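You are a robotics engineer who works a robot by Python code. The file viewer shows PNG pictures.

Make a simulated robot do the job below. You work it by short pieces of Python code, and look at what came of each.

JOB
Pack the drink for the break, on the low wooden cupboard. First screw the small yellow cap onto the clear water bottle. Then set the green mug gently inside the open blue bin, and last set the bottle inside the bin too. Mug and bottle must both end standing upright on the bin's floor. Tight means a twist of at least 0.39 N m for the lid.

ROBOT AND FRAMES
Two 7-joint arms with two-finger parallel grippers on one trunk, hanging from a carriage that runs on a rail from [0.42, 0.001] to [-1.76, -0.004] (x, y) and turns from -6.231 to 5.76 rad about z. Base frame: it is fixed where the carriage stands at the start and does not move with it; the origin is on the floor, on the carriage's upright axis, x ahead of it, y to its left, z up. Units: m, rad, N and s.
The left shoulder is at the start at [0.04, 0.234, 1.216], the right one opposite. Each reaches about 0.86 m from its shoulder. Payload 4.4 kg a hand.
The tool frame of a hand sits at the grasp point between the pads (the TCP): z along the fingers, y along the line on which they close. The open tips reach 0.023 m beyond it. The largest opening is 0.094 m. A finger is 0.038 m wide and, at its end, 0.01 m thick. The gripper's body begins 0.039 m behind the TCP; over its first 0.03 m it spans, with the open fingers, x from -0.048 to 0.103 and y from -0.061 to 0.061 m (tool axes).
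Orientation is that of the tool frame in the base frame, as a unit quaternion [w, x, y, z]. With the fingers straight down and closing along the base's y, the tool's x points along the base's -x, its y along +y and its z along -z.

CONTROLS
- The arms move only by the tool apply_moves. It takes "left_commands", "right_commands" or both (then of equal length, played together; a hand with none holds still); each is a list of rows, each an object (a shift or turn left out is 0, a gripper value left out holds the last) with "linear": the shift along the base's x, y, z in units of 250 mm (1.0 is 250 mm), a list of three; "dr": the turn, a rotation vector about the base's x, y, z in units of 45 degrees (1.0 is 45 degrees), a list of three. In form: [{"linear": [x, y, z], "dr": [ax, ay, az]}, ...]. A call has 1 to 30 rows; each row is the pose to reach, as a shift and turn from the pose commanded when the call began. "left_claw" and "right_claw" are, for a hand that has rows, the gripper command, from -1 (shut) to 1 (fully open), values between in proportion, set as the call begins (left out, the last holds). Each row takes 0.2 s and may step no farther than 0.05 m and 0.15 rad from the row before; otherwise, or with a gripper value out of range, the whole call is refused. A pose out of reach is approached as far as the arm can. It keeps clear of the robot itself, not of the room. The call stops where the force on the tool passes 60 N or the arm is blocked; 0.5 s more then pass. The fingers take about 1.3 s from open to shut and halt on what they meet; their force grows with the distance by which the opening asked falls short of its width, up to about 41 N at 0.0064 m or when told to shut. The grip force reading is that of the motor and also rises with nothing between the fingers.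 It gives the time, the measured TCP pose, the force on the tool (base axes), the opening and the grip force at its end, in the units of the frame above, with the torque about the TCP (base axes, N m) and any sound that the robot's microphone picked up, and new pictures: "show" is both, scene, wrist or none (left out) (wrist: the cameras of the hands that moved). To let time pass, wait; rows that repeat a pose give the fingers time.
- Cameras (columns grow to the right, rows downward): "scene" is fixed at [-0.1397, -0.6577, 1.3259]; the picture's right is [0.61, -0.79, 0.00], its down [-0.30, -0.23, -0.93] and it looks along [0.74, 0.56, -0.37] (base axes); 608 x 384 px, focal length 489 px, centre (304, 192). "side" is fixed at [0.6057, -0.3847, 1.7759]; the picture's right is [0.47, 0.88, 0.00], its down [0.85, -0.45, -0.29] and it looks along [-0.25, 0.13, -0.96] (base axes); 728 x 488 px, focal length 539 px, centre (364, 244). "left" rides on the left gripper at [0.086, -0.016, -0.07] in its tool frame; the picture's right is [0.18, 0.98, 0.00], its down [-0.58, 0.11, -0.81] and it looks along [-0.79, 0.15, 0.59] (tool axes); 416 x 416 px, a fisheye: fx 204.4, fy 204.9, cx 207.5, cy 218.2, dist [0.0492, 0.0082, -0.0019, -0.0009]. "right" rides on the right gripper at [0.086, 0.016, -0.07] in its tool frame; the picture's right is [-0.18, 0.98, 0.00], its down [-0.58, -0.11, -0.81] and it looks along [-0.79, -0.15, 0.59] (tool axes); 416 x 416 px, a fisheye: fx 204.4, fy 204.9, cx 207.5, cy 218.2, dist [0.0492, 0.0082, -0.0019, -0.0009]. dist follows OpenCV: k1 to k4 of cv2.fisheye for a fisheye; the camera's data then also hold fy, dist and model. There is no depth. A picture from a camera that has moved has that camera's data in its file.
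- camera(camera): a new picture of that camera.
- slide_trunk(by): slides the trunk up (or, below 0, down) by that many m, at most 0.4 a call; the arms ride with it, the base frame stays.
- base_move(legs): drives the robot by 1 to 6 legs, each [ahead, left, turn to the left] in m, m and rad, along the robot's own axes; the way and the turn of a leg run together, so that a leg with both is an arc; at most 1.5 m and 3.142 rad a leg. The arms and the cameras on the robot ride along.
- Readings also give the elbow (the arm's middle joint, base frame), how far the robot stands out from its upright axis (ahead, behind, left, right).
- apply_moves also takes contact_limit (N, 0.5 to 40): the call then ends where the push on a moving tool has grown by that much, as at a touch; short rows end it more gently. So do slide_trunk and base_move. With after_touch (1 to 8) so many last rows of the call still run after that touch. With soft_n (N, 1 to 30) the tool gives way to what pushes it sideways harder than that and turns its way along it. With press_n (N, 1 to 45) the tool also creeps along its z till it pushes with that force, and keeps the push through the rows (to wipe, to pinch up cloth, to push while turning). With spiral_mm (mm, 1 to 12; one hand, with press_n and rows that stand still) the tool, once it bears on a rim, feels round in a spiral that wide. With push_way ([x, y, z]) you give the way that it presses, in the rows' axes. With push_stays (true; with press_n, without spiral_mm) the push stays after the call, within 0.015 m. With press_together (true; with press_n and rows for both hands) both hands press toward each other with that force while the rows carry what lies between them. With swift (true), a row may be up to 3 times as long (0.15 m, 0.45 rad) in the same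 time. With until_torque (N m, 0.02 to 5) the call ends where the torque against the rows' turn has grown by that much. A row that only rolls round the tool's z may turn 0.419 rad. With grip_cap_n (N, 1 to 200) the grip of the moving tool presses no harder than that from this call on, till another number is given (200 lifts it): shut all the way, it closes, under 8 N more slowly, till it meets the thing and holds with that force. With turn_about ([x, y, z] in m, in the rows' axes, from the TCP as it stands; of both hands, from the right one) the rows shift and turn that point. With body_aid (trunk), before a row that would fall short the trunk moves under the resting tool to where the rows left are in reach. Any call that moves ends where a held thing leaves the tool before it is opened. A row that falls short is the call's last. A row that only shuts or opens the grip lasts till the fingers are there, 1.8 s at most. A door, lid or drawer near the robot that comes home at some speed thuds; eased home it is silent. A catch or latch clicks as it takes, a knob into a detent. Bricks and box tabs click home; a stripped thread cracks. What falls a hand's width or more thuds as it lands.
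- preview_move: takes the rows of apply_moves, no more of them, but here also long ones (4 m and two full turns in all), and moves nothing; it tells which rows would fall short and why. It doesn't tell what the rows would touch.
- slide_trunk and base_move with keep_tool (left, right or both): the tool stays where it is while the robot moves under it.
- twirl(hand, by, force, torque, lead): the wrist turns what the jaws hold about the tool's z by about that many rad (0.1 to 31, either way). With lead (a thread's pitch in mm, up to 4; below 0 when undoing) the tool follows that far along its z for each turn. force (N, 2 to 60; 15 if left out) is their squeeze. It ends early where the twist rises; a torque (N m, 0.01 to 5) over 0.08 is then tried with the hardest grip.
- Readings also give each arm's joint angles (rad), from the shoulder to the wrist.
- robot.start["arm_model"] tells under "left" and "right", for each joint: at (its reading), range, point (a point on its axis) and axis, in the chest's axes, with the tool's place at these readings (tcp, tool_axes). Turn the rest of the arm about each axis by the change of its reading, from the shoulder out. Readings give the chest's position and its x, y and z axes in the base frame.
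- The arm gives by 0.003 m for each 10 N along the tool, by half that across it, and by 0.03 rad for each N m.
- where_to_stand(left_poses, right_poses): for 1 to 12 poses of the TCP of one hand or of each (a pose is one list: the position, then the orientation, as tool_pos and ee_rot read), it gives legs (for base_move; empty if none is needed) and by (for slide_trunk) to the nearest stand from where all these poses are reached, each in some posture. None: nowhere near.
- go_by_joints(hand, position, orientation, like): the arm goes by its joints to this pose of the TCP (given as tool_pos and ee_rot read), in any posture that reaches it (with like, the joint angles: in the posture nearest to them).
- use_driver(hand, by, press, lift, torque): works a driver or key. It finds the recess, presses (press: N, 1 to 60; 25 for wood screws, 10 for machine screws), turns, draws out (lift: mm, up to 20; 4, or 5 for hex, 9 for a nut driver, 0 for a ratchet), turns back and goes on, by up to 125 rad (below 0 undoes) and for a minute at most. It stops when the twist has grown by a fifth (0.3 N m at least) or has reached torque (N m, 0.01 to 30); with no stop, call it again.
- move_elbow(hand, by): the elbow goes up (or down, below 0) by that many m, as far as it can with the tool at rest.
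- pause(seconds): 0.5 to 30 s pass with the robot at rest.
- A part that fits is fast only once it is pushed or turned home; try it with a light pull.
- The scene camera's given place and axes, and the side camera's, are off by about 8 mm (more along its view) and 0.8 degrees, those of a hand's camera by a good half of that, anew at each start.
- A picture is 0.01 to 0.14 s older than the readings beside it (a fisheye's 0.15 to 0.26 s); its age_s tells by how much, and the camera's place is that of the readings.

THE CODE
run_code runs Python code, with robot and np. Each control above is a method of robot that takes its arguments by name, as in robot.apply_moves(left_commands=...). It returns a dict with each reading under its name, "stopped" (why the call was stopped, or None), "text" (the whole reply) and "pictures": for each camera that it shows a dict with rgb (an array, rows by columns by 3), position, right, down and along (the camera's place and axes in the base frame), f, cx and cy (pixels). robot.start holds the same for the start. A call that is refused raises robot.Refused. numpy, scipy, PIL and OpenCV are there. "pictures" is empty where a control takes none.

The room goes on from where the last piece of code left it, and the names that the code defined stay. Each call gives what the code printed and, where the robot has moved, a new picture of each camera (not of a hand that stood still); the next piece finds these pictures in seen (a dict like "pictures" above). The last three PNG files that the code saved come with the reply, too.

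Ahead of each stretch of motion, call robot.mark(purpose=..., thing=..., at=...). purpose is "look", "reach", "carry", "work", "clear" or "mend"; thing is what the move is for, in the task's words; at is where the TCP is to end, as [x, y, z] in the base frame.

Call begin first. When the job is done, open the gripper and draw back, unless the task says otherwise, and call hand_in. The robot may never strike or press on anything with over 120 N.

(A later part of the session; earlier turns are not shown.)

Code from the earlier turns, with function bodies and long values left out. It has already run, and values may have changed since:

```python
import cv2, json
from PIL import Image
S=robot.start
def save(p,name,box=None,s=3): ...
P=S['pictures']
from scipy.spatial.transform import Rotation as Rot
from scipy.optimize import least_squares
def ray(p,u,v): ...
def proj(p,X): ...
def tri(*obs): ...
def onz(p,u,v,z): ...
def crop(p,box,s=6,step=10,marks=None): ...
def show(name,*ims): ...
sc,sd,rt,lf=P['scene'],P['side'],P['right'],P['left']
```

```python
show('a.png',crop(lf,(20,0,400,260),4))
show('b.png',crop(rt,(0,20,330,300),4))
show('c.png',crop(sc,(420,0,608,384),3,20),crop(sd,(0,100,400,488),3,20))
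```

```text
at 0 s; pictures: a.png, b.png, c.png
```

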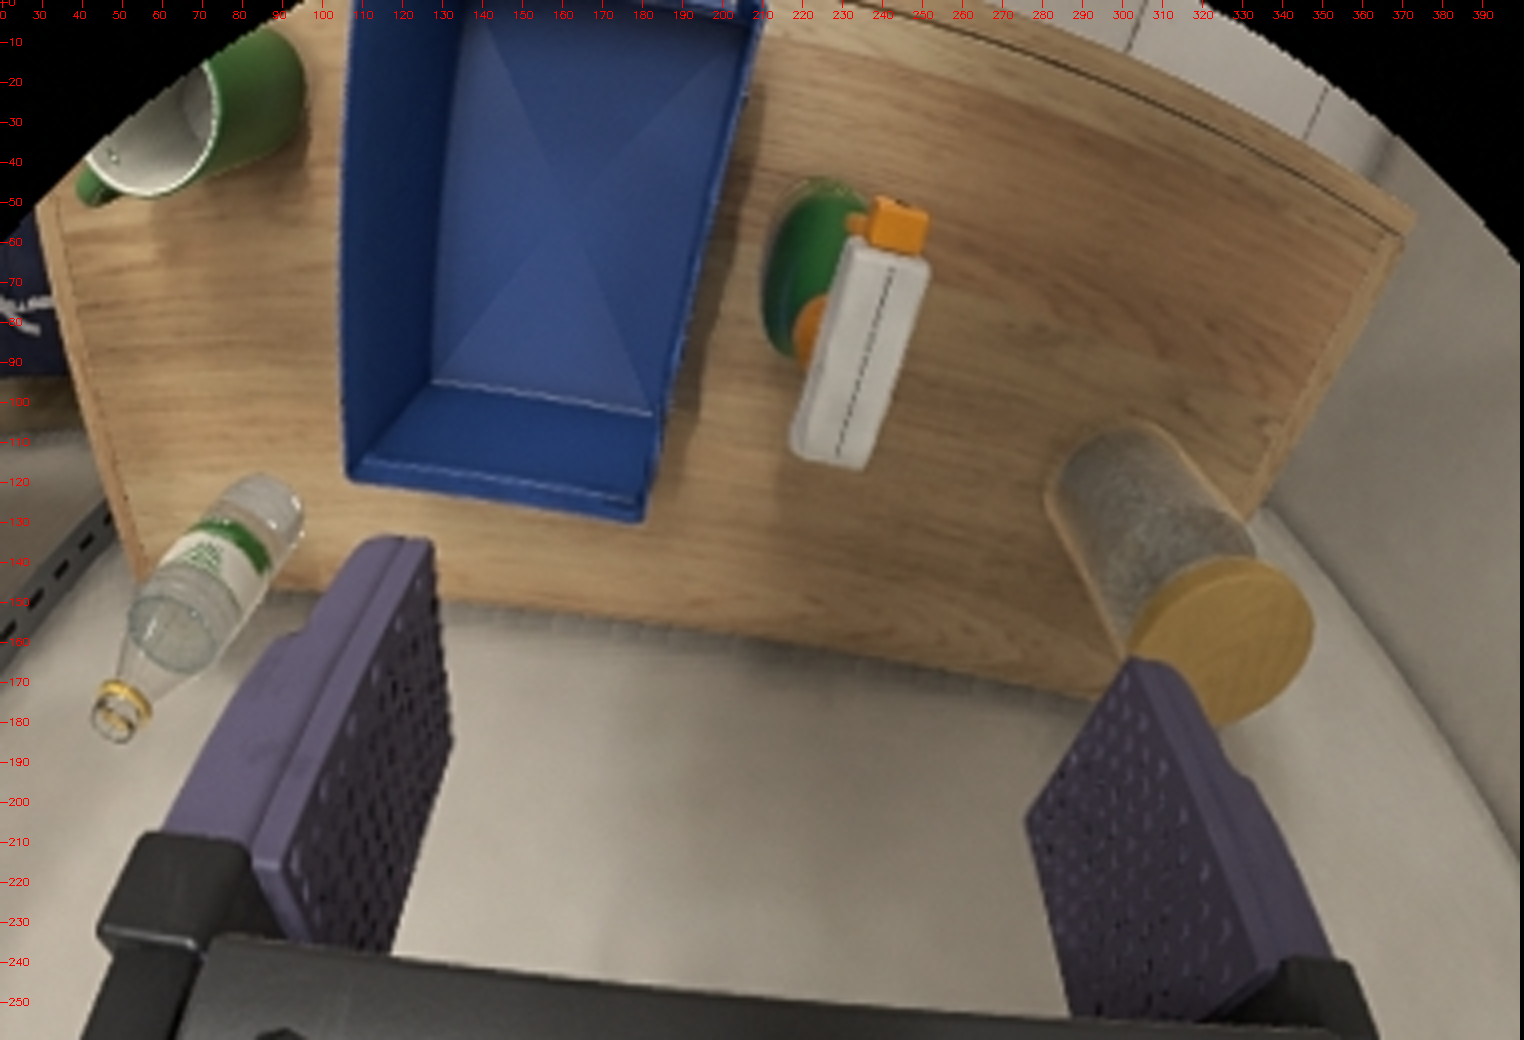

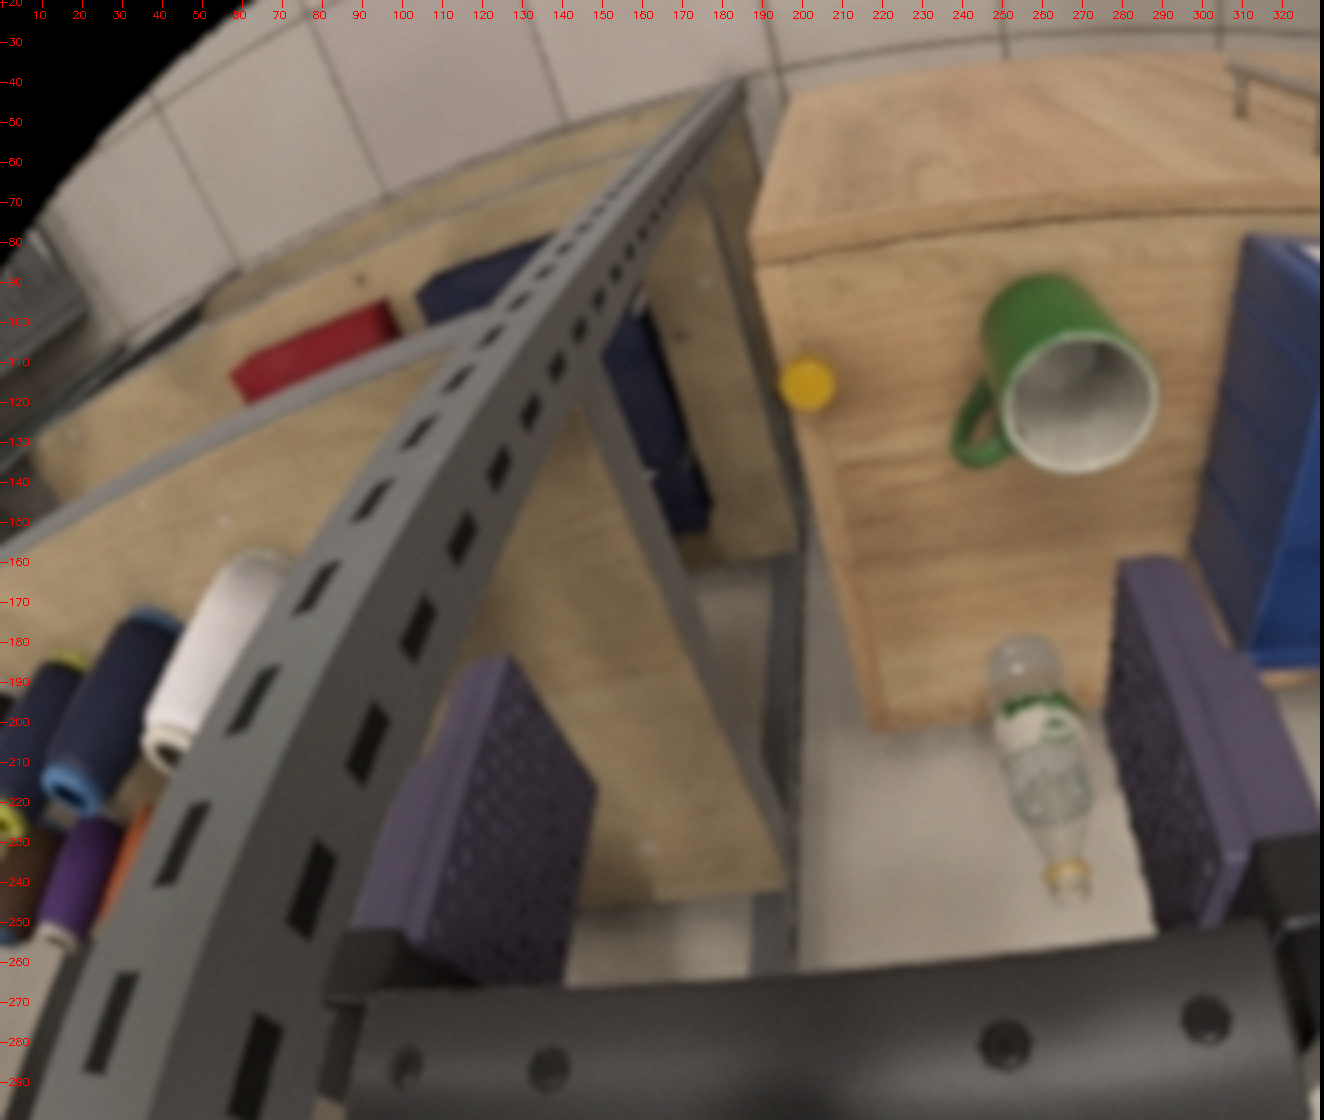

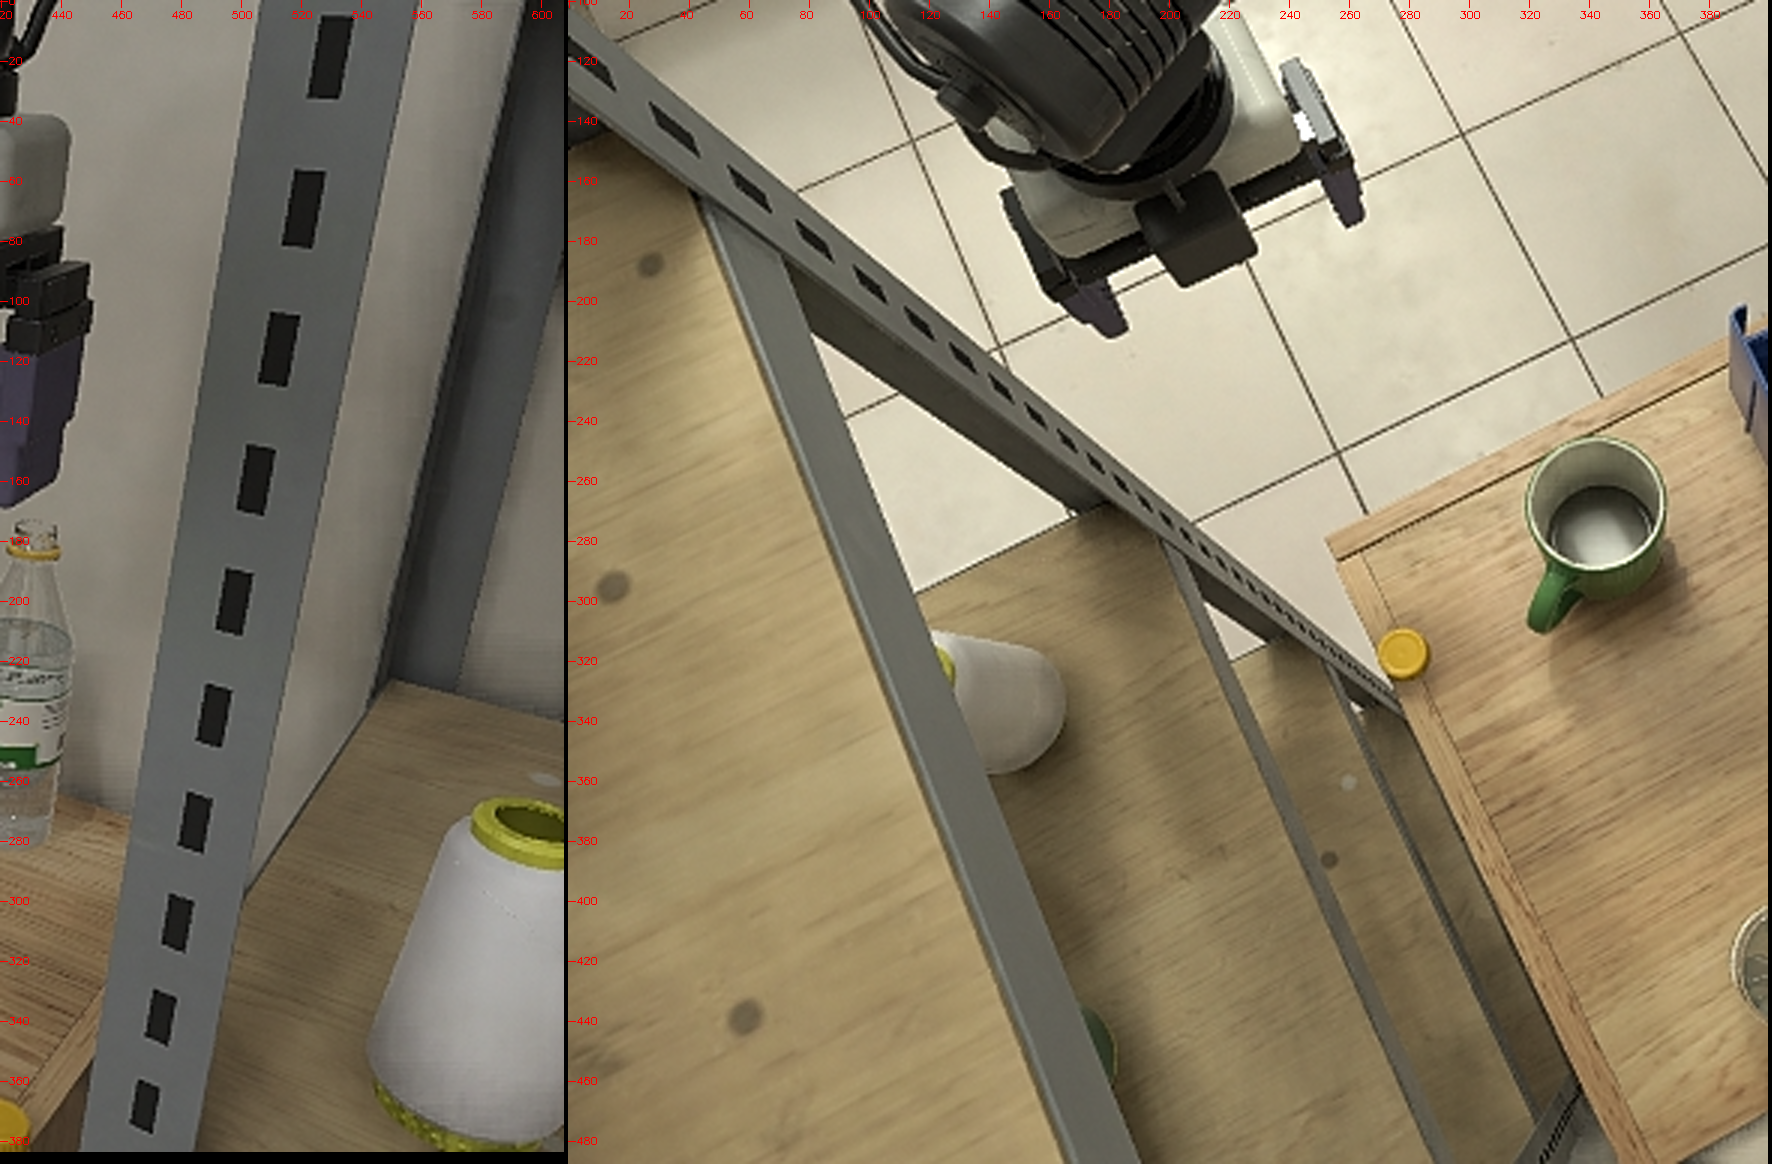

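```python
def Rq(q): return Rot.from_quat([q[1],q[2],q[3],q[0]])
def qR(R):
    q=R.as_quat();return [float(q[3]),float(q[0]),float(q[1]),float(q[2])]
def toolpt(r,h,v): return np.array(r[h+'_tool_pos'])+Rq(r[h+'_ee_rot']).apply(v)
CAMS=['scene','side','right','left']
def adj(p,d):
    B=np.array([p['right'],p['down'],p['along']]).T
    q=dict(p);q['position']=np.array(p['position'])+B@d[:3];B2=B@Rot.from_rotvec(d[3:]).as_matrix()
    q['right'],q['down'],q['along']=B2.T
    return q
KN=[];OB={}
def kn(c,p,r,h,v,uv): KN.append((c,p,toolpt(r,h,v),uv))
a,i,o,z=0.019,0.047,0.057,0.023
for v,uv in [((a,i,z),(330.5,148.5)),((-a,i,z),(349,141)),((a,-i,z),(413.5,168.3)),((a,-o,z),(423,169.5)),((-a,-o,z),(439,158.5))]: kn('scene',sc,S,'right',v,uv)
for v,uv in [((a,i,z),(196.5,71.5)),((-a,i,z),(213,69)),((a,-i,z),(236.5,77)),((a,-o,z),(241,77.8)),((-a,-o,z),(256.5,75))]: kn('scene',sc,S,'left',v,uv)
for v,uv in [((-a,i,z),(259.5,175.5)),((-a,o,z),(265.5,172.5)),((-a,-i,z),(186.5,210)),((-a,-o,z),(179.5,213))]: kn('side',sd,S,'right',v,uv)
for v,uv in [((-a,-o,z),(527.5,175.5)),((a,-o,z),(510,149))]: kn('side',sd,S,'left',v,uv)
for v,uv in [((a,i,z),(279,159.5)),((a,-i,z),(127.3,183.3)),((-a,-i,z),(149,216.5)),((-a,i,z),(275.5,199))]: kn('right',rt,S,'right',v,uv)
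for v,uv in [((a,i,z),(302,163.3)),((a,-i,z),(127.7,134.3)),((-a,-i,z),(132.7,185)),((-a,i,z),(275.3,204.5))]: kn('left',lf,S,'left',v,uv)
def ob(n,pics,**k):
    for c,uv in k.items(): OB.setdefault(n,[]).append((c,pics[c],uv))
ob('cap',P,scene=(418.6,372.3),side=(277.7,316.5),right=(201.3,116.2))
ob('ring',P,scene=(430.7,182.7),side=(414.2,423.4),right=(266.4,238.4),left=(50.7,176.3))
ob('mouth',P,scene=(431.5,175),left=(48.3,180.3))
ob('mug',P,scene=(337.5,293),side=(342,267.6),right=(269.4,120))
ob('bBR',P,scene=(345,218.5),side=(447.5,329.5),right=(311.5,186),left=(106,119.5))
ob('bBL',P,scene=(287.5,197.7),side=(530,292),right=(359,185),left=(180.7,130.3))
ob('bFL',P,scene=(197.3,237),side=(463.5,170.7),right=(395,105))
ob('bFR',P,scene=(255.7,267.5),side=(386.5,203),right=(334,96))
ob('bFRb',P,scene=(257.7,330),right=(310.3,78))
ob('flBL',P,side=(503,299),left=(183,103))
ob('cupFR',P,side=(251.5,278.5),right=(186.7,77.5))
ob('cupFL',P,scene=(72.5,244.5),left=(373.5,53))
ob('gap',P,scene=(193.3,311.5),side=(436.5,187),right=(359,66))
ob('jarlid',P,scene=(183,150.5),side=(682,189),left=(325.5,162))
ob('sprayA',P,scene=(229,170),side=(550.5,204),left=(228.5,113.7))
ob('h1',P,scene=(195.5,355),side=(404,189.5),right=(334.5,44.8))
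ob('h2',P,scene=(160.5,333.5),side=(443.5,170),right=(366.5,48))
D={c:np.zeros(6) for c in CAMS}
def BA(verbose=True):
    global D,X
    names=list(OB)
    X0=[tri(*[(adj(p,D[c]),*uv) for c,p,uv in OB[n]])[0] for n in names]
    def res(x):
        d={c:x[6*i:6*i+6] for i,c in enumerate(CAMS)};Xs=x[24:].reshape(-1,3);r=[];cache={}
        def A(c,p):
            if id(p) not in cache: cache[id(p)]=adj(p,d[c])
            return cache[id(p)]
        for c in CAMS:
            s=1 if c in('scene','side') else .55
            r+=list(d[c]/(s*np.array([.005,.005,.009,.009,.009,.009])))
        for c,p,Xk,uv in KN: r+=list((proj(A(c,p),Xk)-uv)/1.2)
        for n,Xn in zip(names,Xs):
            for c,p,uv in OB[n]: r+=list((proj(A(c,p),Xn)-uv)/0.6)
        return np.array(r)
    s=least_squares(res,np.r_[np.concatenate([D[c] for c in CAMS]),np.ravel(X0)],loss='soft_l1',x_scale=0.01)
    D={c:s.x[6*i:6*i+6] for i,c in enumerate(CAMS)};X=dict(zip(names,s.x[24:].reshape(-1,3)))
    for c in CAMS: print(c,D[c].round(4))
    for n in names: print(n,X[n].round(4),[(c,(proj(adj(p,D[c]),X[n])-uv).round(1).tolist()) for c,p,uv in OB[n]] if verbose else '')
    if verbose: print([(c,(proj(adj(p,D[c]),Xk)-uv).round(1).tolist()) for c,p,Xk,uv in KN])
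BA()
C=lambda pics,c: adj(pics[c],D[c])
```

```text
scene [-0.0071  0.0011  0.0021 -0.0144  0.0075 -0.0074]
side [-0.     -0.0002 -0.0038 -0.0033 -0.0011 -0.0008]
right [ 0.0028 -0.0059 -0.0087  0.0018  0.0018  0.0117]
left [-0.0024  0.002   0.0101  0.001  -0.0033 -0.0018]
cap [ 0.4    -0.4535  0.8124] [('scene', [-0.0, -0.1]), ('side', [-0.2, 0.2]), ('right', [0.2, -0.2])]
ring [ 0.661  -0.3361  0.9972] [('scene', [0.1, -0.1]), ('side', [0.1, -0.0]), ('right', [0.0, -0.0]), ('left', [-0.1, -0.2])]
mouth [ 0.6613 -0.3352  1.011 ] [('scene', [-0.2, 0.4]), ('left', [-0.2, 0.5])]
mug [ 0.3921 -0.3154  0.8938] [('scene', [0.3, 0.3]), ('side', [-0.0, -0.3]), ('right', [0.4, 0.3])]
bBR [ 0.5664 -0.2152  0.9237] [('scene', [0.2, 0.3]), ('side', [0.2, -0.8]), ('right', [-1.9, 1.2]), ('left', [0.2, 0.0])]
bBL [ 0.5768 -0.0672  0.9233] [('scene', [-0.1, 0.0]), ('side', [0.1, -0.3]), ('right', [-0.7, -0.3]), ('left', [-0.1, 0.4])]
bFL [ 0.3451 -0.0548  0.9254] [('scene', [-0.0, -0.4]), ('side', [0.0, 0.4]), ('right', [0.1, -0.7])]
bFR [ 0.3345 -0.2004  0.9234] [('scene', [0.1, 0.2]), ('side', [-0.3, 0.2]), ('right', [1.1, 0.1])]
bFRb [ 0.3408 -0.1947  0.7982] [('scene', [0.2, 0.0]), ('right', [0.3, -0.2])]
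flBL [ 0.5625 -0.076   0.814 ] [('side', [1.0, 0.1]), ('left', [-0.7, -1.0])]
cupFR [ 0.3087 -0.4672  0.7952] [('side', [0.1, -0.0]), ('right', [-0.1, 0.0])]
cupFL [0.3102 0.3278 0.7948] [('scene', [0.0, 0.0]), ('left', [0.0, -0.0])]
gap [ 0.31   -0.0695  0.7963] [('scene', [-0.2, 0.1]), ('side', [-0.2, -0.0]), ('right', [0.0, 0.5])]
jarlid [0.5503 0.2216 0.973 ] [('scene', [-0.2, 0.2]), ('side', [-0.2, 0.1]), ('left', [0.1, 0.6])]
sprayA [ 0.4817 -0.0021  1.0159] [('scene', [0.6, -9.5]), ('side', [-0.1, 0.9]), ('left', [1.2, -2.0])]
h1 [ 0.2705 -0.1164  0.7525] [('scene', [0.2, 0.0]), ('side', [0.2, -0.2]), ('right', [-0.0, -0.1])]
h2 [ 0.2705 -0.0229  0.7511] [('scene', [-0.0, -0.1]), ('side', [0.1, 0.0]), ('right', [-0.1, -0.2])]
[('scene', [0.1, -0.2]), ('scene', [0.9, -0.8]), ('scene', [-1.0, -0.9]), ('scene', [-0.7, 0.2]), ('scene', [-0.4, 0.9]), ('scene', [-0.2, -0.3]), ('scene', [-0.3, -0.4]), ('scene', [-0.7, 0.3]), ('scene', [-0.7, 0.1]), ('scene', [-0.2, -0.1]), ('side', [-1.9, 0.4]), ('side', [-0.5, -0.1]), ('side', [0.3, -0.7]), ('side', [-0.4, -0.1]), ('side', [0.3, -0.3]), ('side', [0.6, 0.5]), ('right', [-0.4, -1.2]), ('right', [-0.2, -1.2]), ('right', [1.0, 0.4]), ('right', [-0.4, 2.1]), ('left', [-1.2, -0.9]), ('left', [0.4, 0.1]), ('left', [0.8, 1.9]), ('left', [-1.2, 0.1])]
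at 0 s; pictures: none, as the robot has not moved
```

```python
del OB['sprayA']
sc2,sd2,rt2,lf2=[C(P,c) for c in CAMS]
def onax(p,u,v,ax,val):
    o,d=ray(p,u,v);return (o+d*(val-o[ax])/d[ax]).round(4)
print('back edge',onz(sd2,400,474,.796),onz(sd2,727,283,.796),onz(lf2,160,151,.796),onz(rt2,218,202,.796))
print('post foot',onz(rt2,185,38,0))
# post: front face in scene between (503,0)&(559,0)
for x in (.28,.29,.3,.31): print(x,onax(sc2,503,0,0,x),onax(sc2,559,0,0,x),onax(rt2,38,290,0,x),onax(sd2,80,167,0,x))
for y in (-.5,-.51,-.52): print(y,'shelf back',onax(sc2,550,226,1,y),onax(rt2,196,242,1,y),'upper shelf',onax(sd2,116,298,1,y),'mid',onax(sd2,220,321,1,y),'post back edge',onax(sd2,73,186,1,y),onax(rt2,104,238,1,y))
print(tri((sc2,550,226),(rt2,196,242)))
print('mug r',[np.linalg.norm(onz(sd2,*uv,.892)[:2]-X['mug'][:2]).round(4) for uv in[(318.3,268),(365.6,267),(342,244.7)]],'handle tip',onz(sd2,323,310.5,.86))
print('cap r',onz(sd2,269.3,317,.808),onz(sd2,286.6,317,.808),onz(sc2,407.7,374,.81),onz(sc2,429.5,374,.81))
print('bottle',onz(sd2,387,422,.94),onz(sd2,431,422,.94),onz(sd2,409,399.5,.94),onz(sd2,409,444.5,.94))
for z in np.arange(.797,1.02,.02): print(round(z,3),proj(sc2,[.661,-.336,z]).round(1))
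print('spray',tri((sd2,550.5,204),(lf2,228.5,113.7)),tri((sc2,198,183),(lf2,245,51)))
print('front wall',onax(sc2,203,267,0,.345),onax(sc2,251,292,0,.337))
r=robot.preview_move(right_commands=[{'linear':[0.45,-0.1,-1.4],'dr':[0,0,0]}]);print(r)
```

```text
back edge [ 0.7346 -0.3846  0.796 ] [0.7293 0.3137 0.796 ] [ 0.7245 -0.1247  0.796 ] [ 0.7269 -0.4655  0.796 ]
post foot [ 0.2799 -0.5297  0.    ]
0.28 [ 0.28   -0.5265  1.3164] [ 0.28   -0.5667  1.3172] [ 0.28   -0.5321  1.2362] [ 0.28   -0.528   1.2959]
0.29 [ 0.29   -0.5235  1.3162] [ 0.29   -0.5647  1.317 ] [ 0.29   -0.5469  1.2335] [ 0.29   -0.5237  1.3107]
0.3 [ 0.3    -0.5206  1.316 ] [ 0.3    -0.5628  1.3169] [ 0.3    -0.5617  1.2307] [ 0.3    -0.5193  1.3256]
0.31 [ 0.31   -0.5176  1.3158] [ 0.31   -0.5608  1.3167] [ 0.31   -0.5766  1.2279] [ 0.31   -0.5149  1.3404]
-0.5 shelf back [ 0.9801 -0.5     0.834 ] [ 0.5696 -0.5     1.0384] upper shelf [ 0.4696 -0.5     1.4258] mid [ 0.4322 -0.5     1.0987] post back edge [ 0.3772 -0.5     1.4225] [ 0.2966 -0.5     1.1893]
-0.51 shelf back [ 0.9058 -0.51    0.8664] [ 0.6087 -0.51    1.0153] upper shelf [ 0.4577 -0.51    1.395 ] mid [ 0.417  -0.51    1.0394] post back edge [ 0.3573 -0.51    1.3914] [ 0.3073 -0.51    1.182 ]
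-0.52 shelf back [ 0.8315 -0.52    0.8988] [ 0.6479 -0.52    0.9922] upper shelf [ 0.4458 -0.52    1.3642] mid [ 0.4018 -0.52    0.9801] post back edge [ 0.3373 -0.52    1.3603] [ 0.3181 -0.52    1.1746]
(array([ 0.7137, -0.5364,  0.9518]), [0.0015, 0.0015])
mug r [np.float64(0.0403), np.float64(0.0399), np.float64(0.0405)] handle tip [ 0.4368 -0.3764  0.86  ]
cap r [ 0.3926 -0.4672  0.808 ] [ 0.4072 -0.4395  0.808 ] [ 0.3896 -0.4417  0.81  ] [ 0.409  -0.4666  0.81  ]
bottle [ 0.6444 -0.3674  0.94  ] [ 0.6747 -0.3097  0.94  ] [ 0.6316 -0.323   0.94  ] [ 0.6869 -0.3538  0.94  ]
0.797 [419.7 276.5]
0.817 [420.7 267.8]
0.837 [421.8 258.9]
0.857 [422.8 249.9]
0.877 [423.9 240.8]
0.897 [425.  231.5]
0.917 [426.1 222.1]
0.937 [427.2 212.5]
0.957 [428.4 202.7]
0.977 [429.6 192.8]
0.997 [430.8 182.7]
1.017 [432.  172.5]
spray (array([ 0.4818, -0.0044,  1.0229]), [0.0002, 0.0002]) (array([4.025e-01, 3.000e-04, 9.934e-01]), [0.0003, 0.0003])
front wall [ 0.345  -0.0636  0.868 ] [ 0.337  -0.1859  0.8714]
{'stopped': None, 'text': 'every row is in reach', 'every row is in reach': '', 'pictures': {}}
at 0 s; pictures: scene, side
```

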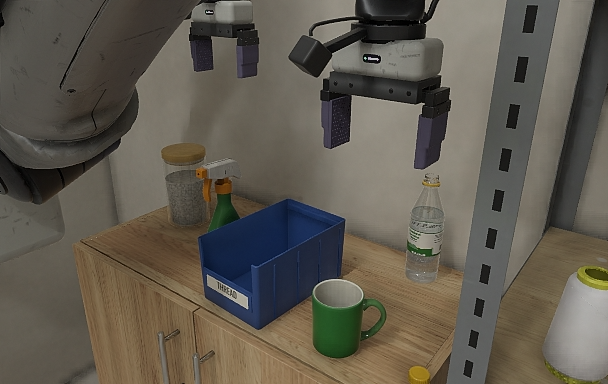

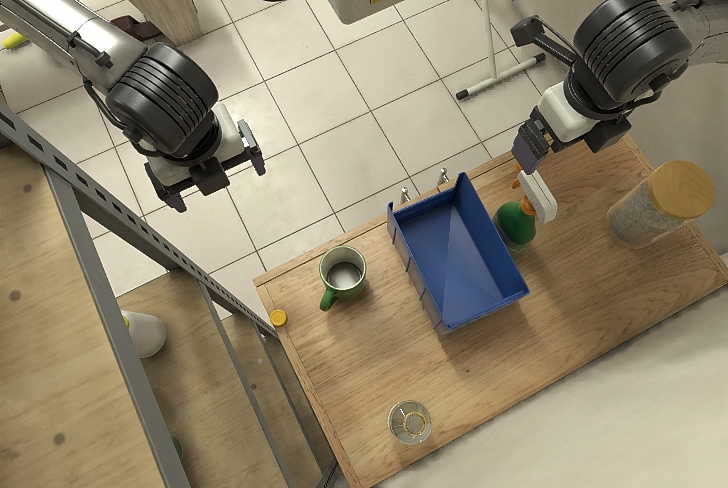

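```python
print('trunk corner',tri((sc2,62,237),(sd2,346,24)))
print('left wall',onz(lf2,362,40,0),onz(sd2,640,120,0),onax(lf2,390,205,0,.735),onax(lf2,345,140,0,.735))
print('stand',onz(sd2,457,96,0.02),onz(sd2,545,57,0.02))
AM=S['arm_model']
def rod(a,t):
    K=np.array([[0,-a[2],a[1]],[a[2],0,-a[0]],[-a[1],a[0],0]]);return np.eye(3)+np.sin(t)*K+(1-np.cos(t))*K@K
MD={h:dict(at=np.array(AM[h]['at']),pt=np.array(AM[h]['point']),ax=np.array(AM[h]['axis'])/np.linalg.norm(AM[h]['axis'],axis=1)[:,None],tcp=np.array(AM[h]['tcp']),R=np.array(AM[h]['tool_axes']).T,rg=np.array(AM[h]['range'])) for h in('left','right')}
def fk(h,q,b):
    m=MD[h];R=rod([0,0,1],b[1]);t=np.array([b[0],0,b[2]]);pts=[];axs=[]
    for j in range(7):
        p=R@m['pt'][j]+t;a=R@m['ax'][j];pts.append(p);axs.append(a)
        Q=rod(a,q[j]-m['at'][j]);R=Q@R;t=Q@(t-p)+p
    return R@m['tcp']+t,R@m['R'],np.array(pts),np.array(axs)
def ik(h,q,b,p,R,n=60):
    q=np.array(q,float);rg=MD[h]['rg']
    for i in range(n):
        t,Rt,pts,axs=fk(h,q,b);e=np.r_[p-t,0.3*Rot.from_matrix(R@Rt.T).as_rotvec()]
        if np.linalg.norm(e)<2e-4: break
        J=np.vstack([np.cross(axs,t-pts).T,0.3*axs.T])
        dq=J.T@np.linalg.solve(J@J.T+1e-4*np.eye(6),e)
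        lock=((q<=rg[:,0]+1e-6)&(dq<0))|((q>=rg[:,1]-1e-6)&(dq>0))
        if lock.any():
            J[:,lock]=0;dq=J.T@np.linalg.solve(J@J.T+1e-4*np.eye(6),e)
        dq*=min(1,0.3/(np.abs(dq).max()+1e-9));q=np.clip(q+dq,rg[:,0],rg[:,1])
    return q,np.linalg.norm(e)
def spheres(h,q,b,gap=0.094):
    t,R,p,ax=fk(h,q,b);s=[]
    for f in np.linspace(0,1,8): s.append([*(p[1]+(p[3]-p[1])*f),.06])
    for f in np.linspace(0.1,.9,8): s.append([*(p[3]+(p[5]-p[3])*f),.055-.015*f])
    s.append([*p[5],.053]);s.append([*p[6],.038])
    loc=[(0,.03,-.065,.028),(0,-.03,-.065,.028),(.097,.018 if h=='right' else -.018,-.078,.022),(-.035,0,-.075,.02)]
    for sg in(1,-1):
        for zz in(-.04,-.012,.015):
            for xx in(-.012,.012): loc.append((xx,sg*(gap/2+.006),zz,.008))
    for l in loc: s.append([*(t+R@np.array(l[:3])),l[3]])
    return np.array(s)
def dbox(c,lo,hi):
    d=np.maximum(np.array(lo)-c,c-np.array(hi));return np.linalg.norm(np.maximum(d,0),axis=1)+np.minimum(d.max(1),0)
def dcyl(c,xy,r,z):
    d=np.c_[np.linalg.norm(c[:,:2]-xy,axis=1)-r,c[:,2]-z];return np.linalg.norm(np.maximum(d,0),axis=1)+np.minimum(d.max(1),0)
BC=np.mean([X[k] for k in('bBR','bBL','bFL','bFR')],0);BA_=np.arctan2(*(X['bBR']+X['bBL']-X['bFL']-X['bFR'])[[1,0]]);print(BC,np.degrees(BA_))
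def clear(s,skip=()):
    c=s[:,:3];cb=(c-[BC[0],BC[1],0])@rod([0,0,1],BA_)
    o=dict(shelf=dbox(c,[.275,-1.5,0],[.73,-.525,2]),wall=.73-c[:,0],lwall=.48-c[:,1],cup=dbox(c,[.308,-.467,0],[.73,.33,.797]),bin=dbox(cb,[-.117,-.075,0],[.117,.075,.925]),mug=dcyl(c,[.392,-.315],.041,.895),spray=dbox(c,[.40,-.03,0],[.5,.02,1.025]),jar=dcyl(c,[.55,.222],.05,.975))
    o={k:(v-s[:,3]) for k,v in o.items() if k not in skip};k=min(o,key=lambda k:o[k].min())
    return round(float(o[k].min()),3),k,int(o[k].argmin())
def Rdown(yaw): return rod([0,0,1],yaw)@np.diag([-1.,1,-1])
def Rside(az,pitch,up=1):
    z=np.array([np.cos(az)*np.cos(pitch),np.sin(az)*np.cos(pitch),-np.sin(pitch)]);x=up*(np.array([0,0,1])-z*z[2]);x/=np.linalg.norm(x);return np.c_[x,np.cross(z,x),z]
b0=[0,0,1.2156]
for h in('left','right'):
    q=S[h+'_joint angles'];print(fk(h,q,b0)[2][3],clear(spheres(h,q,b0)))
def drawarm(p,ss,s=2):
    im=cv2.resize(np.ascontiguousarray(p['rgb']),None,fx=s,fy=s)
    for x in ss:
        d=(x[:3]-p['position'])@p['along']
        if d>.08:
            u,v=proj(p,x[:3]);cv2.circle(im,(int(u*s),int(v*s)),int(x[3]/d*p['f']*s),(255,0,0),1)
    return im
ss=np.vstack([spheres(h,S[h+'_joint angles'],b0) for h in('left','right')])
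show('a.png',drawarm(sc2,ss));show('b.png',drawarm(sd2,ss))
```

```text
trunk corner (array([ 0.0829, -0.1427,  1.0627]), [0.0003, 0.0003])
left wall [0.1795 0.832  0.    ] [0.189  0.9856 0.    ] [0.735  0.8228 0.8242] [0.735  0.813  0.3433]
stand [-0.2038  0.4288  0.02  ] [-0.1933  0.8102  0.02  ]
[ 0.45570762 -0.13439395  0.92394317] -3.351434534687066
[0.41461013 0.25781683 1.23430168] (0.162, 'lwall', 7)
[-0.00540062 -0.5535582   1.40869253] (0.041, 'shelf', 32)
at 0 s; pictures: a.png, b.png
```

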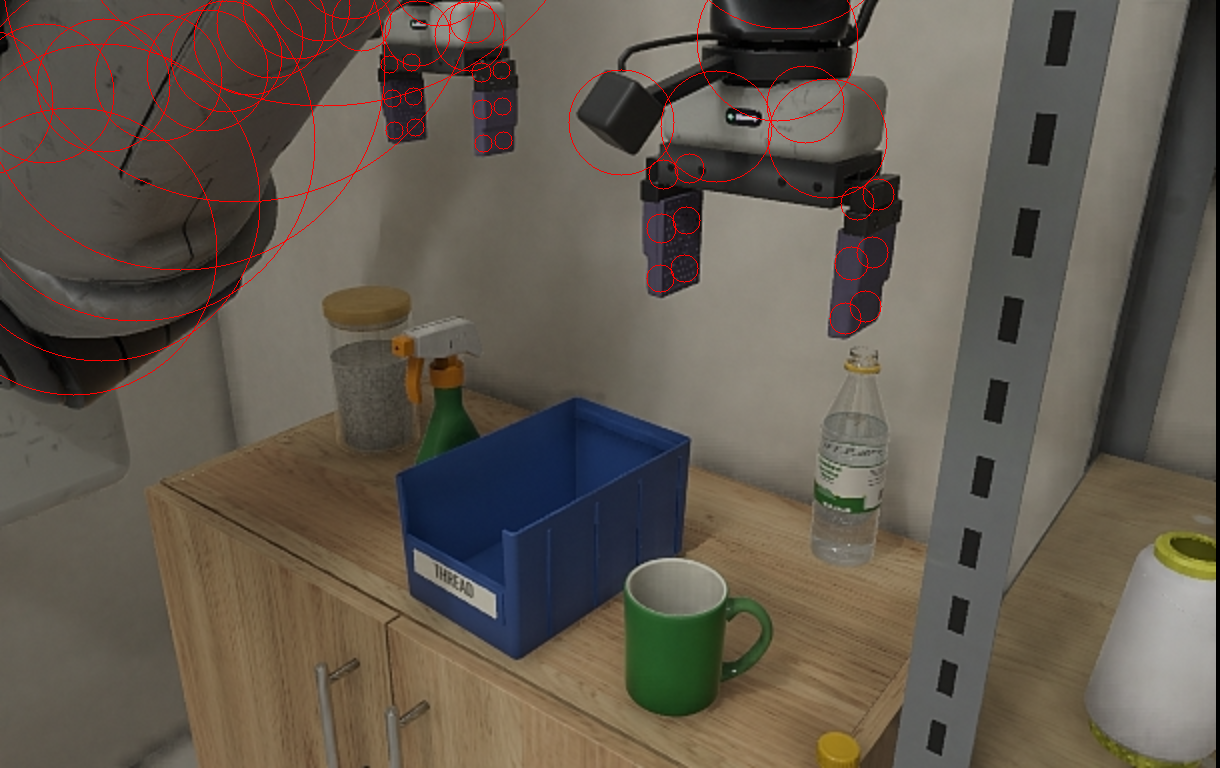

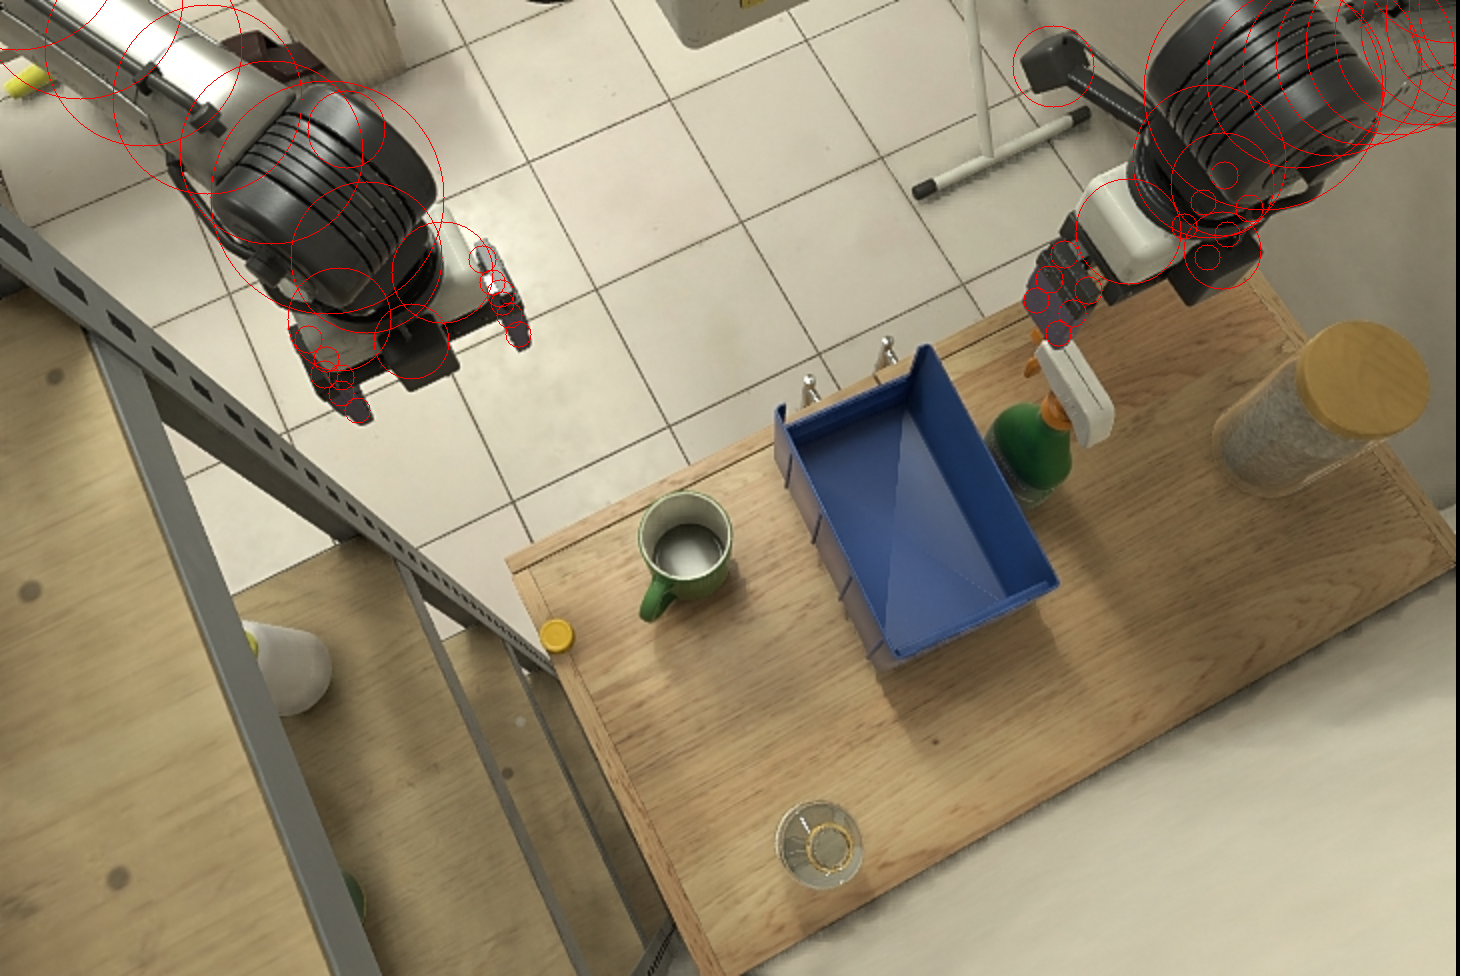

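```python
def clear(s,skip=()):
    c=s[:,:3];cb=(c-[BC[0],BC[1],0])@rod([0,0,1],BA_)
    o=dict(shelf=dbox(c,[.275,-1.5,0],[.73,-.525,2]),wall=.73-c[:,0],lwall=.8-c[:,1],cup=dbox(c,[.308,-.467,0],[.73,.33,.797]),bin=dbox(cb,[-.117,-.075,0],[.117,.075,.925]),mug=dcyl(c,[.392,-.315],.041,.895),spray=dbox(c,[.40,-.03,0],[.5,.02,1.025]),jar=dcyl(c,[.55,.222],.05,.975))
    o={k:(v-s[:,3]) for k,v in o.items() if k not in skip};k=min(o,key=lambda k:o[k].min())
    return round(float(o[k].min()),3),k,int(o[k].argmin())
def track(h,q,ba,bb,p,R,n=12,gap=.094):
    t0,R0,_,_=fk(h,q,ba);w=Rot.from_matrix(R@R0.T).as_rotvec();worst=(9,);em=0
    for f in np.linspace(0,1,n+1)[1:]:
        b=np.array(ba)*(1-f)+np.array(bb)*f
        q,e=ik(h,q,b,t0+(np.array(p)-t0)*f,Rot.from_rotvec(w*f).as_matrix()@R0);em=max(em,e)
        worst=min(worst,clear(spheres(h,q,b,gap)[:17]))
    return q,round(em,3),worst
def manifold(h,q,b,p,R):
    out=[q]
    for sg in(1,-1):
        qq=q.copy();prev=None
        for i in range(40):
            t,Rt,pts,axs=fk(h,qq,b);J=np.vstack([np.cross(axs,t-pts).T,axs.T]);n=np.linalg.svd(J)[2][-1]
            n=n*sg*np.sign(n.sum()) if prev is None else n*np.sign(n@prev);prev=n
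            q2=qq+.15*n
            if (q2<MD[h]['rg'][:,0]).any() or (q2>MD[h]['rg'][:,1]).any(): break
            qq,e=ik(h,q2,b,np.array(p),R)
            out=out+[qq] if sg>0 else [qq]+out
    return out
np.set_printoptions(precision=3,suppress=True,linewidth=170)
qR0=np.array(S['right_joint angles']);qL0=np.array(S['left_joint angles'])
capP=[.4,-.4535,.823];neckP=[.661,-.336,1.03]
for b in [[.08,-.3,1.2156],[.1,-.5,1.2156],[.15,-.7,1.2156],[.15,-.7,1.32],[.18,-.9,1.2156],[.19,-.9,1.32],[.22,-1.1,1.2156],[.24,-1.1,1.32]]:
    print('==',b)
    t,R,_,_=fk('right',qR0,b0);q,e,w=track('right',qR0,b0,b,t,R)
    for nm,p,R in[('pre',[.39,-.44,.95],Rdown(0)),('cap',capP,Rdown(0)),('up',[.45,-.40,1.05],Rdown(0)),('neck',neckP,Rdown(0.9))]:
        q,e,w=track('right',q,b,b,p,R,gap=.05)
        if nm!='up':
            m=manifold('right',q,b,p,R);cl=[clear(spheres('right',x,b)[:15])[0] for x in m]
            print(' R',nm,e,w,fk('right',q,b)[2][3],q,min(cl),max(cl))
    t,R,_,_=fk('left',qL0,b0);q1,e,w=track('left',qL0,b0,b,t,R);print(' Lkeep',e,w)
    for up,az,pt,zz in[(1,-.35,.1,.9),(1,-.35,.25,.87)]:
        p=[.661,-.336,zz];R=Rside(az,pt,up);q,e,w=track('left',q1,b,b,p,R)
        print(' L',up,az,pt,e,clear(spheres('left',q,b)),fk('left',q,b)[2][3],q)
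```

```text
== [0.08, -0.3, 1.2156]
 R pre 0.0 (-0.033, 'shelf', 10) [ 0.204 -0.546  1.36 ] [-0.924  2.384  0.309  2.079  1.685 -0.696  0.665] -0.037 -0.023
 R cap 0.031 (-0.051, 'shelf', 7) [ 0.278 -0.516  1.316] [-1.152  2.566  0.153  1.923  1.612 -0.348  0.746] -0.051 -0.051
 R neck 0.093 (-0.037, 'shelf', 7) [ 0.288 -0.501  1.332] [-1.152  2.566  0.923  1.578  1.93  -1.051 -0.381] -0.036 -0.036
 Lkeep 0.0 (0.108, 'wall', 7)
 L 1 -0.35 0.1 0.112 (-0.058, 'bin', 11) [0.287 0.02  0.908] [ 0.372 -0.401 -0.267  1.239 -0.444 -0.233  3.002]
 L 1 -0.35 0.25 0.148 (-0.06, 'bin', 11) [0.286 0.021 0.907] [ 0.365 -0.401 -0.232  1.249 -0.125 -0.381  3.002]
== [0.1, -0.5, 1.2156]
 R pre 0.0 (-0.02, 'shelf', 10) [ 0.188 -0.534  1.352] [-1.05   2.566  0.494  1.981  1.766 -0.724  0.573] -0.026 -0.02
 R cap 0.071 (-0.032, 'shelf', 11) [ 0.196 -0.542  1.319] [-1.152  2.566  0.351  1.936  1.624 -0.493  0.608] -0.032 -0.032
 R neck 0.17 (-0.03, 'shelf', 9) [ 0.205 -0.531  1.334] [-1.152  2.566  1.025  1.728  1.859 -0.994 -0.388] -0.03 -0.03
 Lkeep 0.0 (0.048, 'wall', 7)
 L 1 -0.35 0.1 0.099 (-0.067, 'bin', 10) [ 0.287 -0.005  0.895] [ 0.285 -0.401 -0.089  1.426 -0.55  -0.275  3.002]
 L 1 -0.35 0.25 0.1 (-0.076, 'bin', 11) [ 0.293 -0.007  0.897] [ 0.303 -0.401 -0.049  1.33  -0.534 -0.305  3.002]
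== [0.15, -0.7, 1.2156]
 R pre 0.015 (-0.012, 'shelf', 11) [ 0.144 -0.546  1.326] [-1.152  2.566  0.711  1.998  1.676 -0.858  0.53 ] -0.012 -0.012
 R cap 0.104 (-0.021, 'shelf', 13) [ 0.139 -0.549  1.321] [-1.152  2.566  0.465  1.998  1.564 -0.559  0.53 ] -0.021 -0.021
 R neck 0.219 (-0.013, 'shelf', 11) [ 0.148 -0.541  1.336] [-1.152  2.566  1.097  1.88   1.811 -0.954 -0.408] -0.013 -0.013
 Lkeep 0.006 (-0.034, 'wall', 7)
 L 1 -0.35 0.1 0.101 (-0.073, 'bin', 11) [ 0.298 -0.01   0.879] [ 0.142 -0.401  0.005  1.68  -0.611 -0.335  3.002]
 L 1 -0.35 0.25 0.102 (-0.084, 'bin', 11) [ 0.302 -0.011  0.879] [ 0.152 -0.401  0.047  1.6   -0.574 -0.374  3.002]
== [0.15, -0.7, 1.32]
 R pre 0.084 (-0.012, 'shelf', 13) [ 0.14  -0.548  1.426] [-1.152  2.566  0.499  2.031  1.543 -0.603  0.578] -0.012 -0.012
 R cap 0.188 (-0.021, 'shelf', 16) [ 0.136 -0.55   1.423] [-1.152  2.566  0.332  2.015  1.446 -0.406  0.596] -0.018 -0.018
 R neck 0.255 (-0.017, 'shelf', 11) [ 0.147 -0.543  1.436] [-1.152  2.566  0.931  1.941  1.721 -0.781 -0.362] -0.015 -0.015
 Lkeep 0.046 (-0.026, 'wall', 7)
 L 1 -0.35 0.1 0.231 (-0.033, 'bin', 16) [ 0.298 -0.005  0.981] [ 0.133 -0.401  0.116  1.45  -0.657 -0.115  3.002]
 L 1 -0.35 0.25 0.191 (-0.047, 'bin', 16) [ 0.304 -0.009  0.982] [ 0.154 -0.401  0.149  1.392 -0.483 -0.201  3.002]
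== [0.18, -0.9, 1.2156]
 R pre 0.066 (0.008, 'shelf', 14) [ 0.067 -0.532  1.329] [-1.152  2.566  0.813  2.041  1.671 -0.878  0.402] 0.008 0.008
 R cap 0.148 (-0.01, 'shelf', 16) [ 0.063 -0.535  1.323] [-1.152  2.566  0.577  2.041  1.552 -0.608  0.404] 0.008 0.008
 R neck 0.282 (0.016, 'shelf', 12) [ 0.071 -0.529  1.339] [-1.152  2.566  1.174  2.08   1.656 -0.895 -0.313] 0.031 0.031
 Lkeep 0.05 (-0.073, 'wall', 7)
 L 1 -0.35 0.1 0.101 (-0.084, 'bin', 11) [ 0.309 -0.013  0.871] [ 0.055 -0.401  0.168  1.819 -0.621 -0.291  3.002]
 L 1 -0.35 0.25 0.104 (-0.088, 'bin', 11) [ 0.314 -0.016  0.871] [ 0.073 -0.401  0.238  1.795 -0.292 -0.412  3.002]
== [0.19, -0.9, 1.32]
 R pre 0.123 (0.003, 'shelf', 16) [ 0.073 -0.535  1.428] [-1.152  2.566  0.596  2.076  1.531 -0.645  0.45 ] 0.008 0.008
 R cap 0.221 (-0.012, 'shelf', 16) [ 0.069 -0.536  1.425] [-1.152  2.566  0.424  2.058  1.428 -0.454  0.465] 0.023 0.023
 R neck 0.307 (0.012, 'shelf', 13) [ 0.08  -0.53   1.438] [-1.152  2.566  1.005  2.114  1.56  -0.756 -0.285] 0.026 0.026
 Lkeep 0.101 (-0.073, 'wall', 7)
 L 1 -0.35 0.1 0.108 (-0.043, 'bin', 16) [ 0.315 -0.004  0.973] [ 0.032 -0.401  0.257  1.613 -0.632 -0.087  3.002]
 L 1 -0.35 0.25 0.138 (-0.052, 'bin', 16) [ 0.32  -0.01   0.974] [ 0.054 -0.401  0.279  1.527 -0.796 -0.149  3.002]
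== [0.22, -1.1, 1.2156]
 R pre 0.109 (0.016, 'shelf', 16) [ 0.005 -0.499  1.33 ] [-1.152  2.566  0.882  2.092  1.658 -0.878  0.275] 0.036 0.036
 R cap 0.187 (0.008, 'shelf', 16) [ 0.001 -0.5    1.325] [-1.152  2.566  0.654  2.091  1.532 -0.632  0.279] 0.055 0.055
 R neck 0.328 (0.042, 'shelf', 14) [ 0.008 -0.496  1.34 ] [-1.152  2.566  1.22   2.19   1.635 -0.858 -0.384] 0.069 0.069
 Lkeep 0.085 (-0.094, 'wall', 7)
 L 1 -0.35 0.1 0.114 (-0.085, 'bin', 11) [ 0.331 -0.006  0.867] [-0.042 -0.401  0.281  1.992 -0.602 -0.323  3.002]
 L 1 -0.35 0.25 0.117 (-0.089, 'bin', 11) [ 0.336 -0.012  0.866] [-0.016 -0.401  0.363  1.964 -0.262 -0.447  3.002]
== [0.24, -1.1, 1.32]
 R pre 0.153 (0.013, 'shelf', 16) [ 0.021 -0.5    1.429] [-1.152  2.566  0.66   2.124  1.513 -0.666  0.318] 0.044 0.044
 R cap 0.248 (0.012, 'shelf', 16) [ 0.017 -0.501  1.426] [-1.152  2.566  0.488  2.11   1.385 -0.485  0.351] 0.066 0.066
 R neck 0.342 (0.039, 'shelf', 16) [ 0.027 -0.498  1.439] [-1.152  2.566  1.049  2.218  1.534 -0.738 -0.367] 0.061 0.061
 Lkeep 0.144 (-0.097, 'wall', 7)
 L 1 -0.35 0.1 0.688 (0.174, 'shelf', 33) [ 0.361 -0.078  1.648] [ 2.967 -0.401 -2.566  2.513  2.862  0.404  3.002]
 L 1 -0.35 0.25 0.696 (0.179, 'shelf', 33) [ 0.376 -0.109  1.638] [ 2.862 -0.401 -2.566  2.513  2.862  0.447  3.002]
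at 0 s; pictures: none, as the robot has not moved
```

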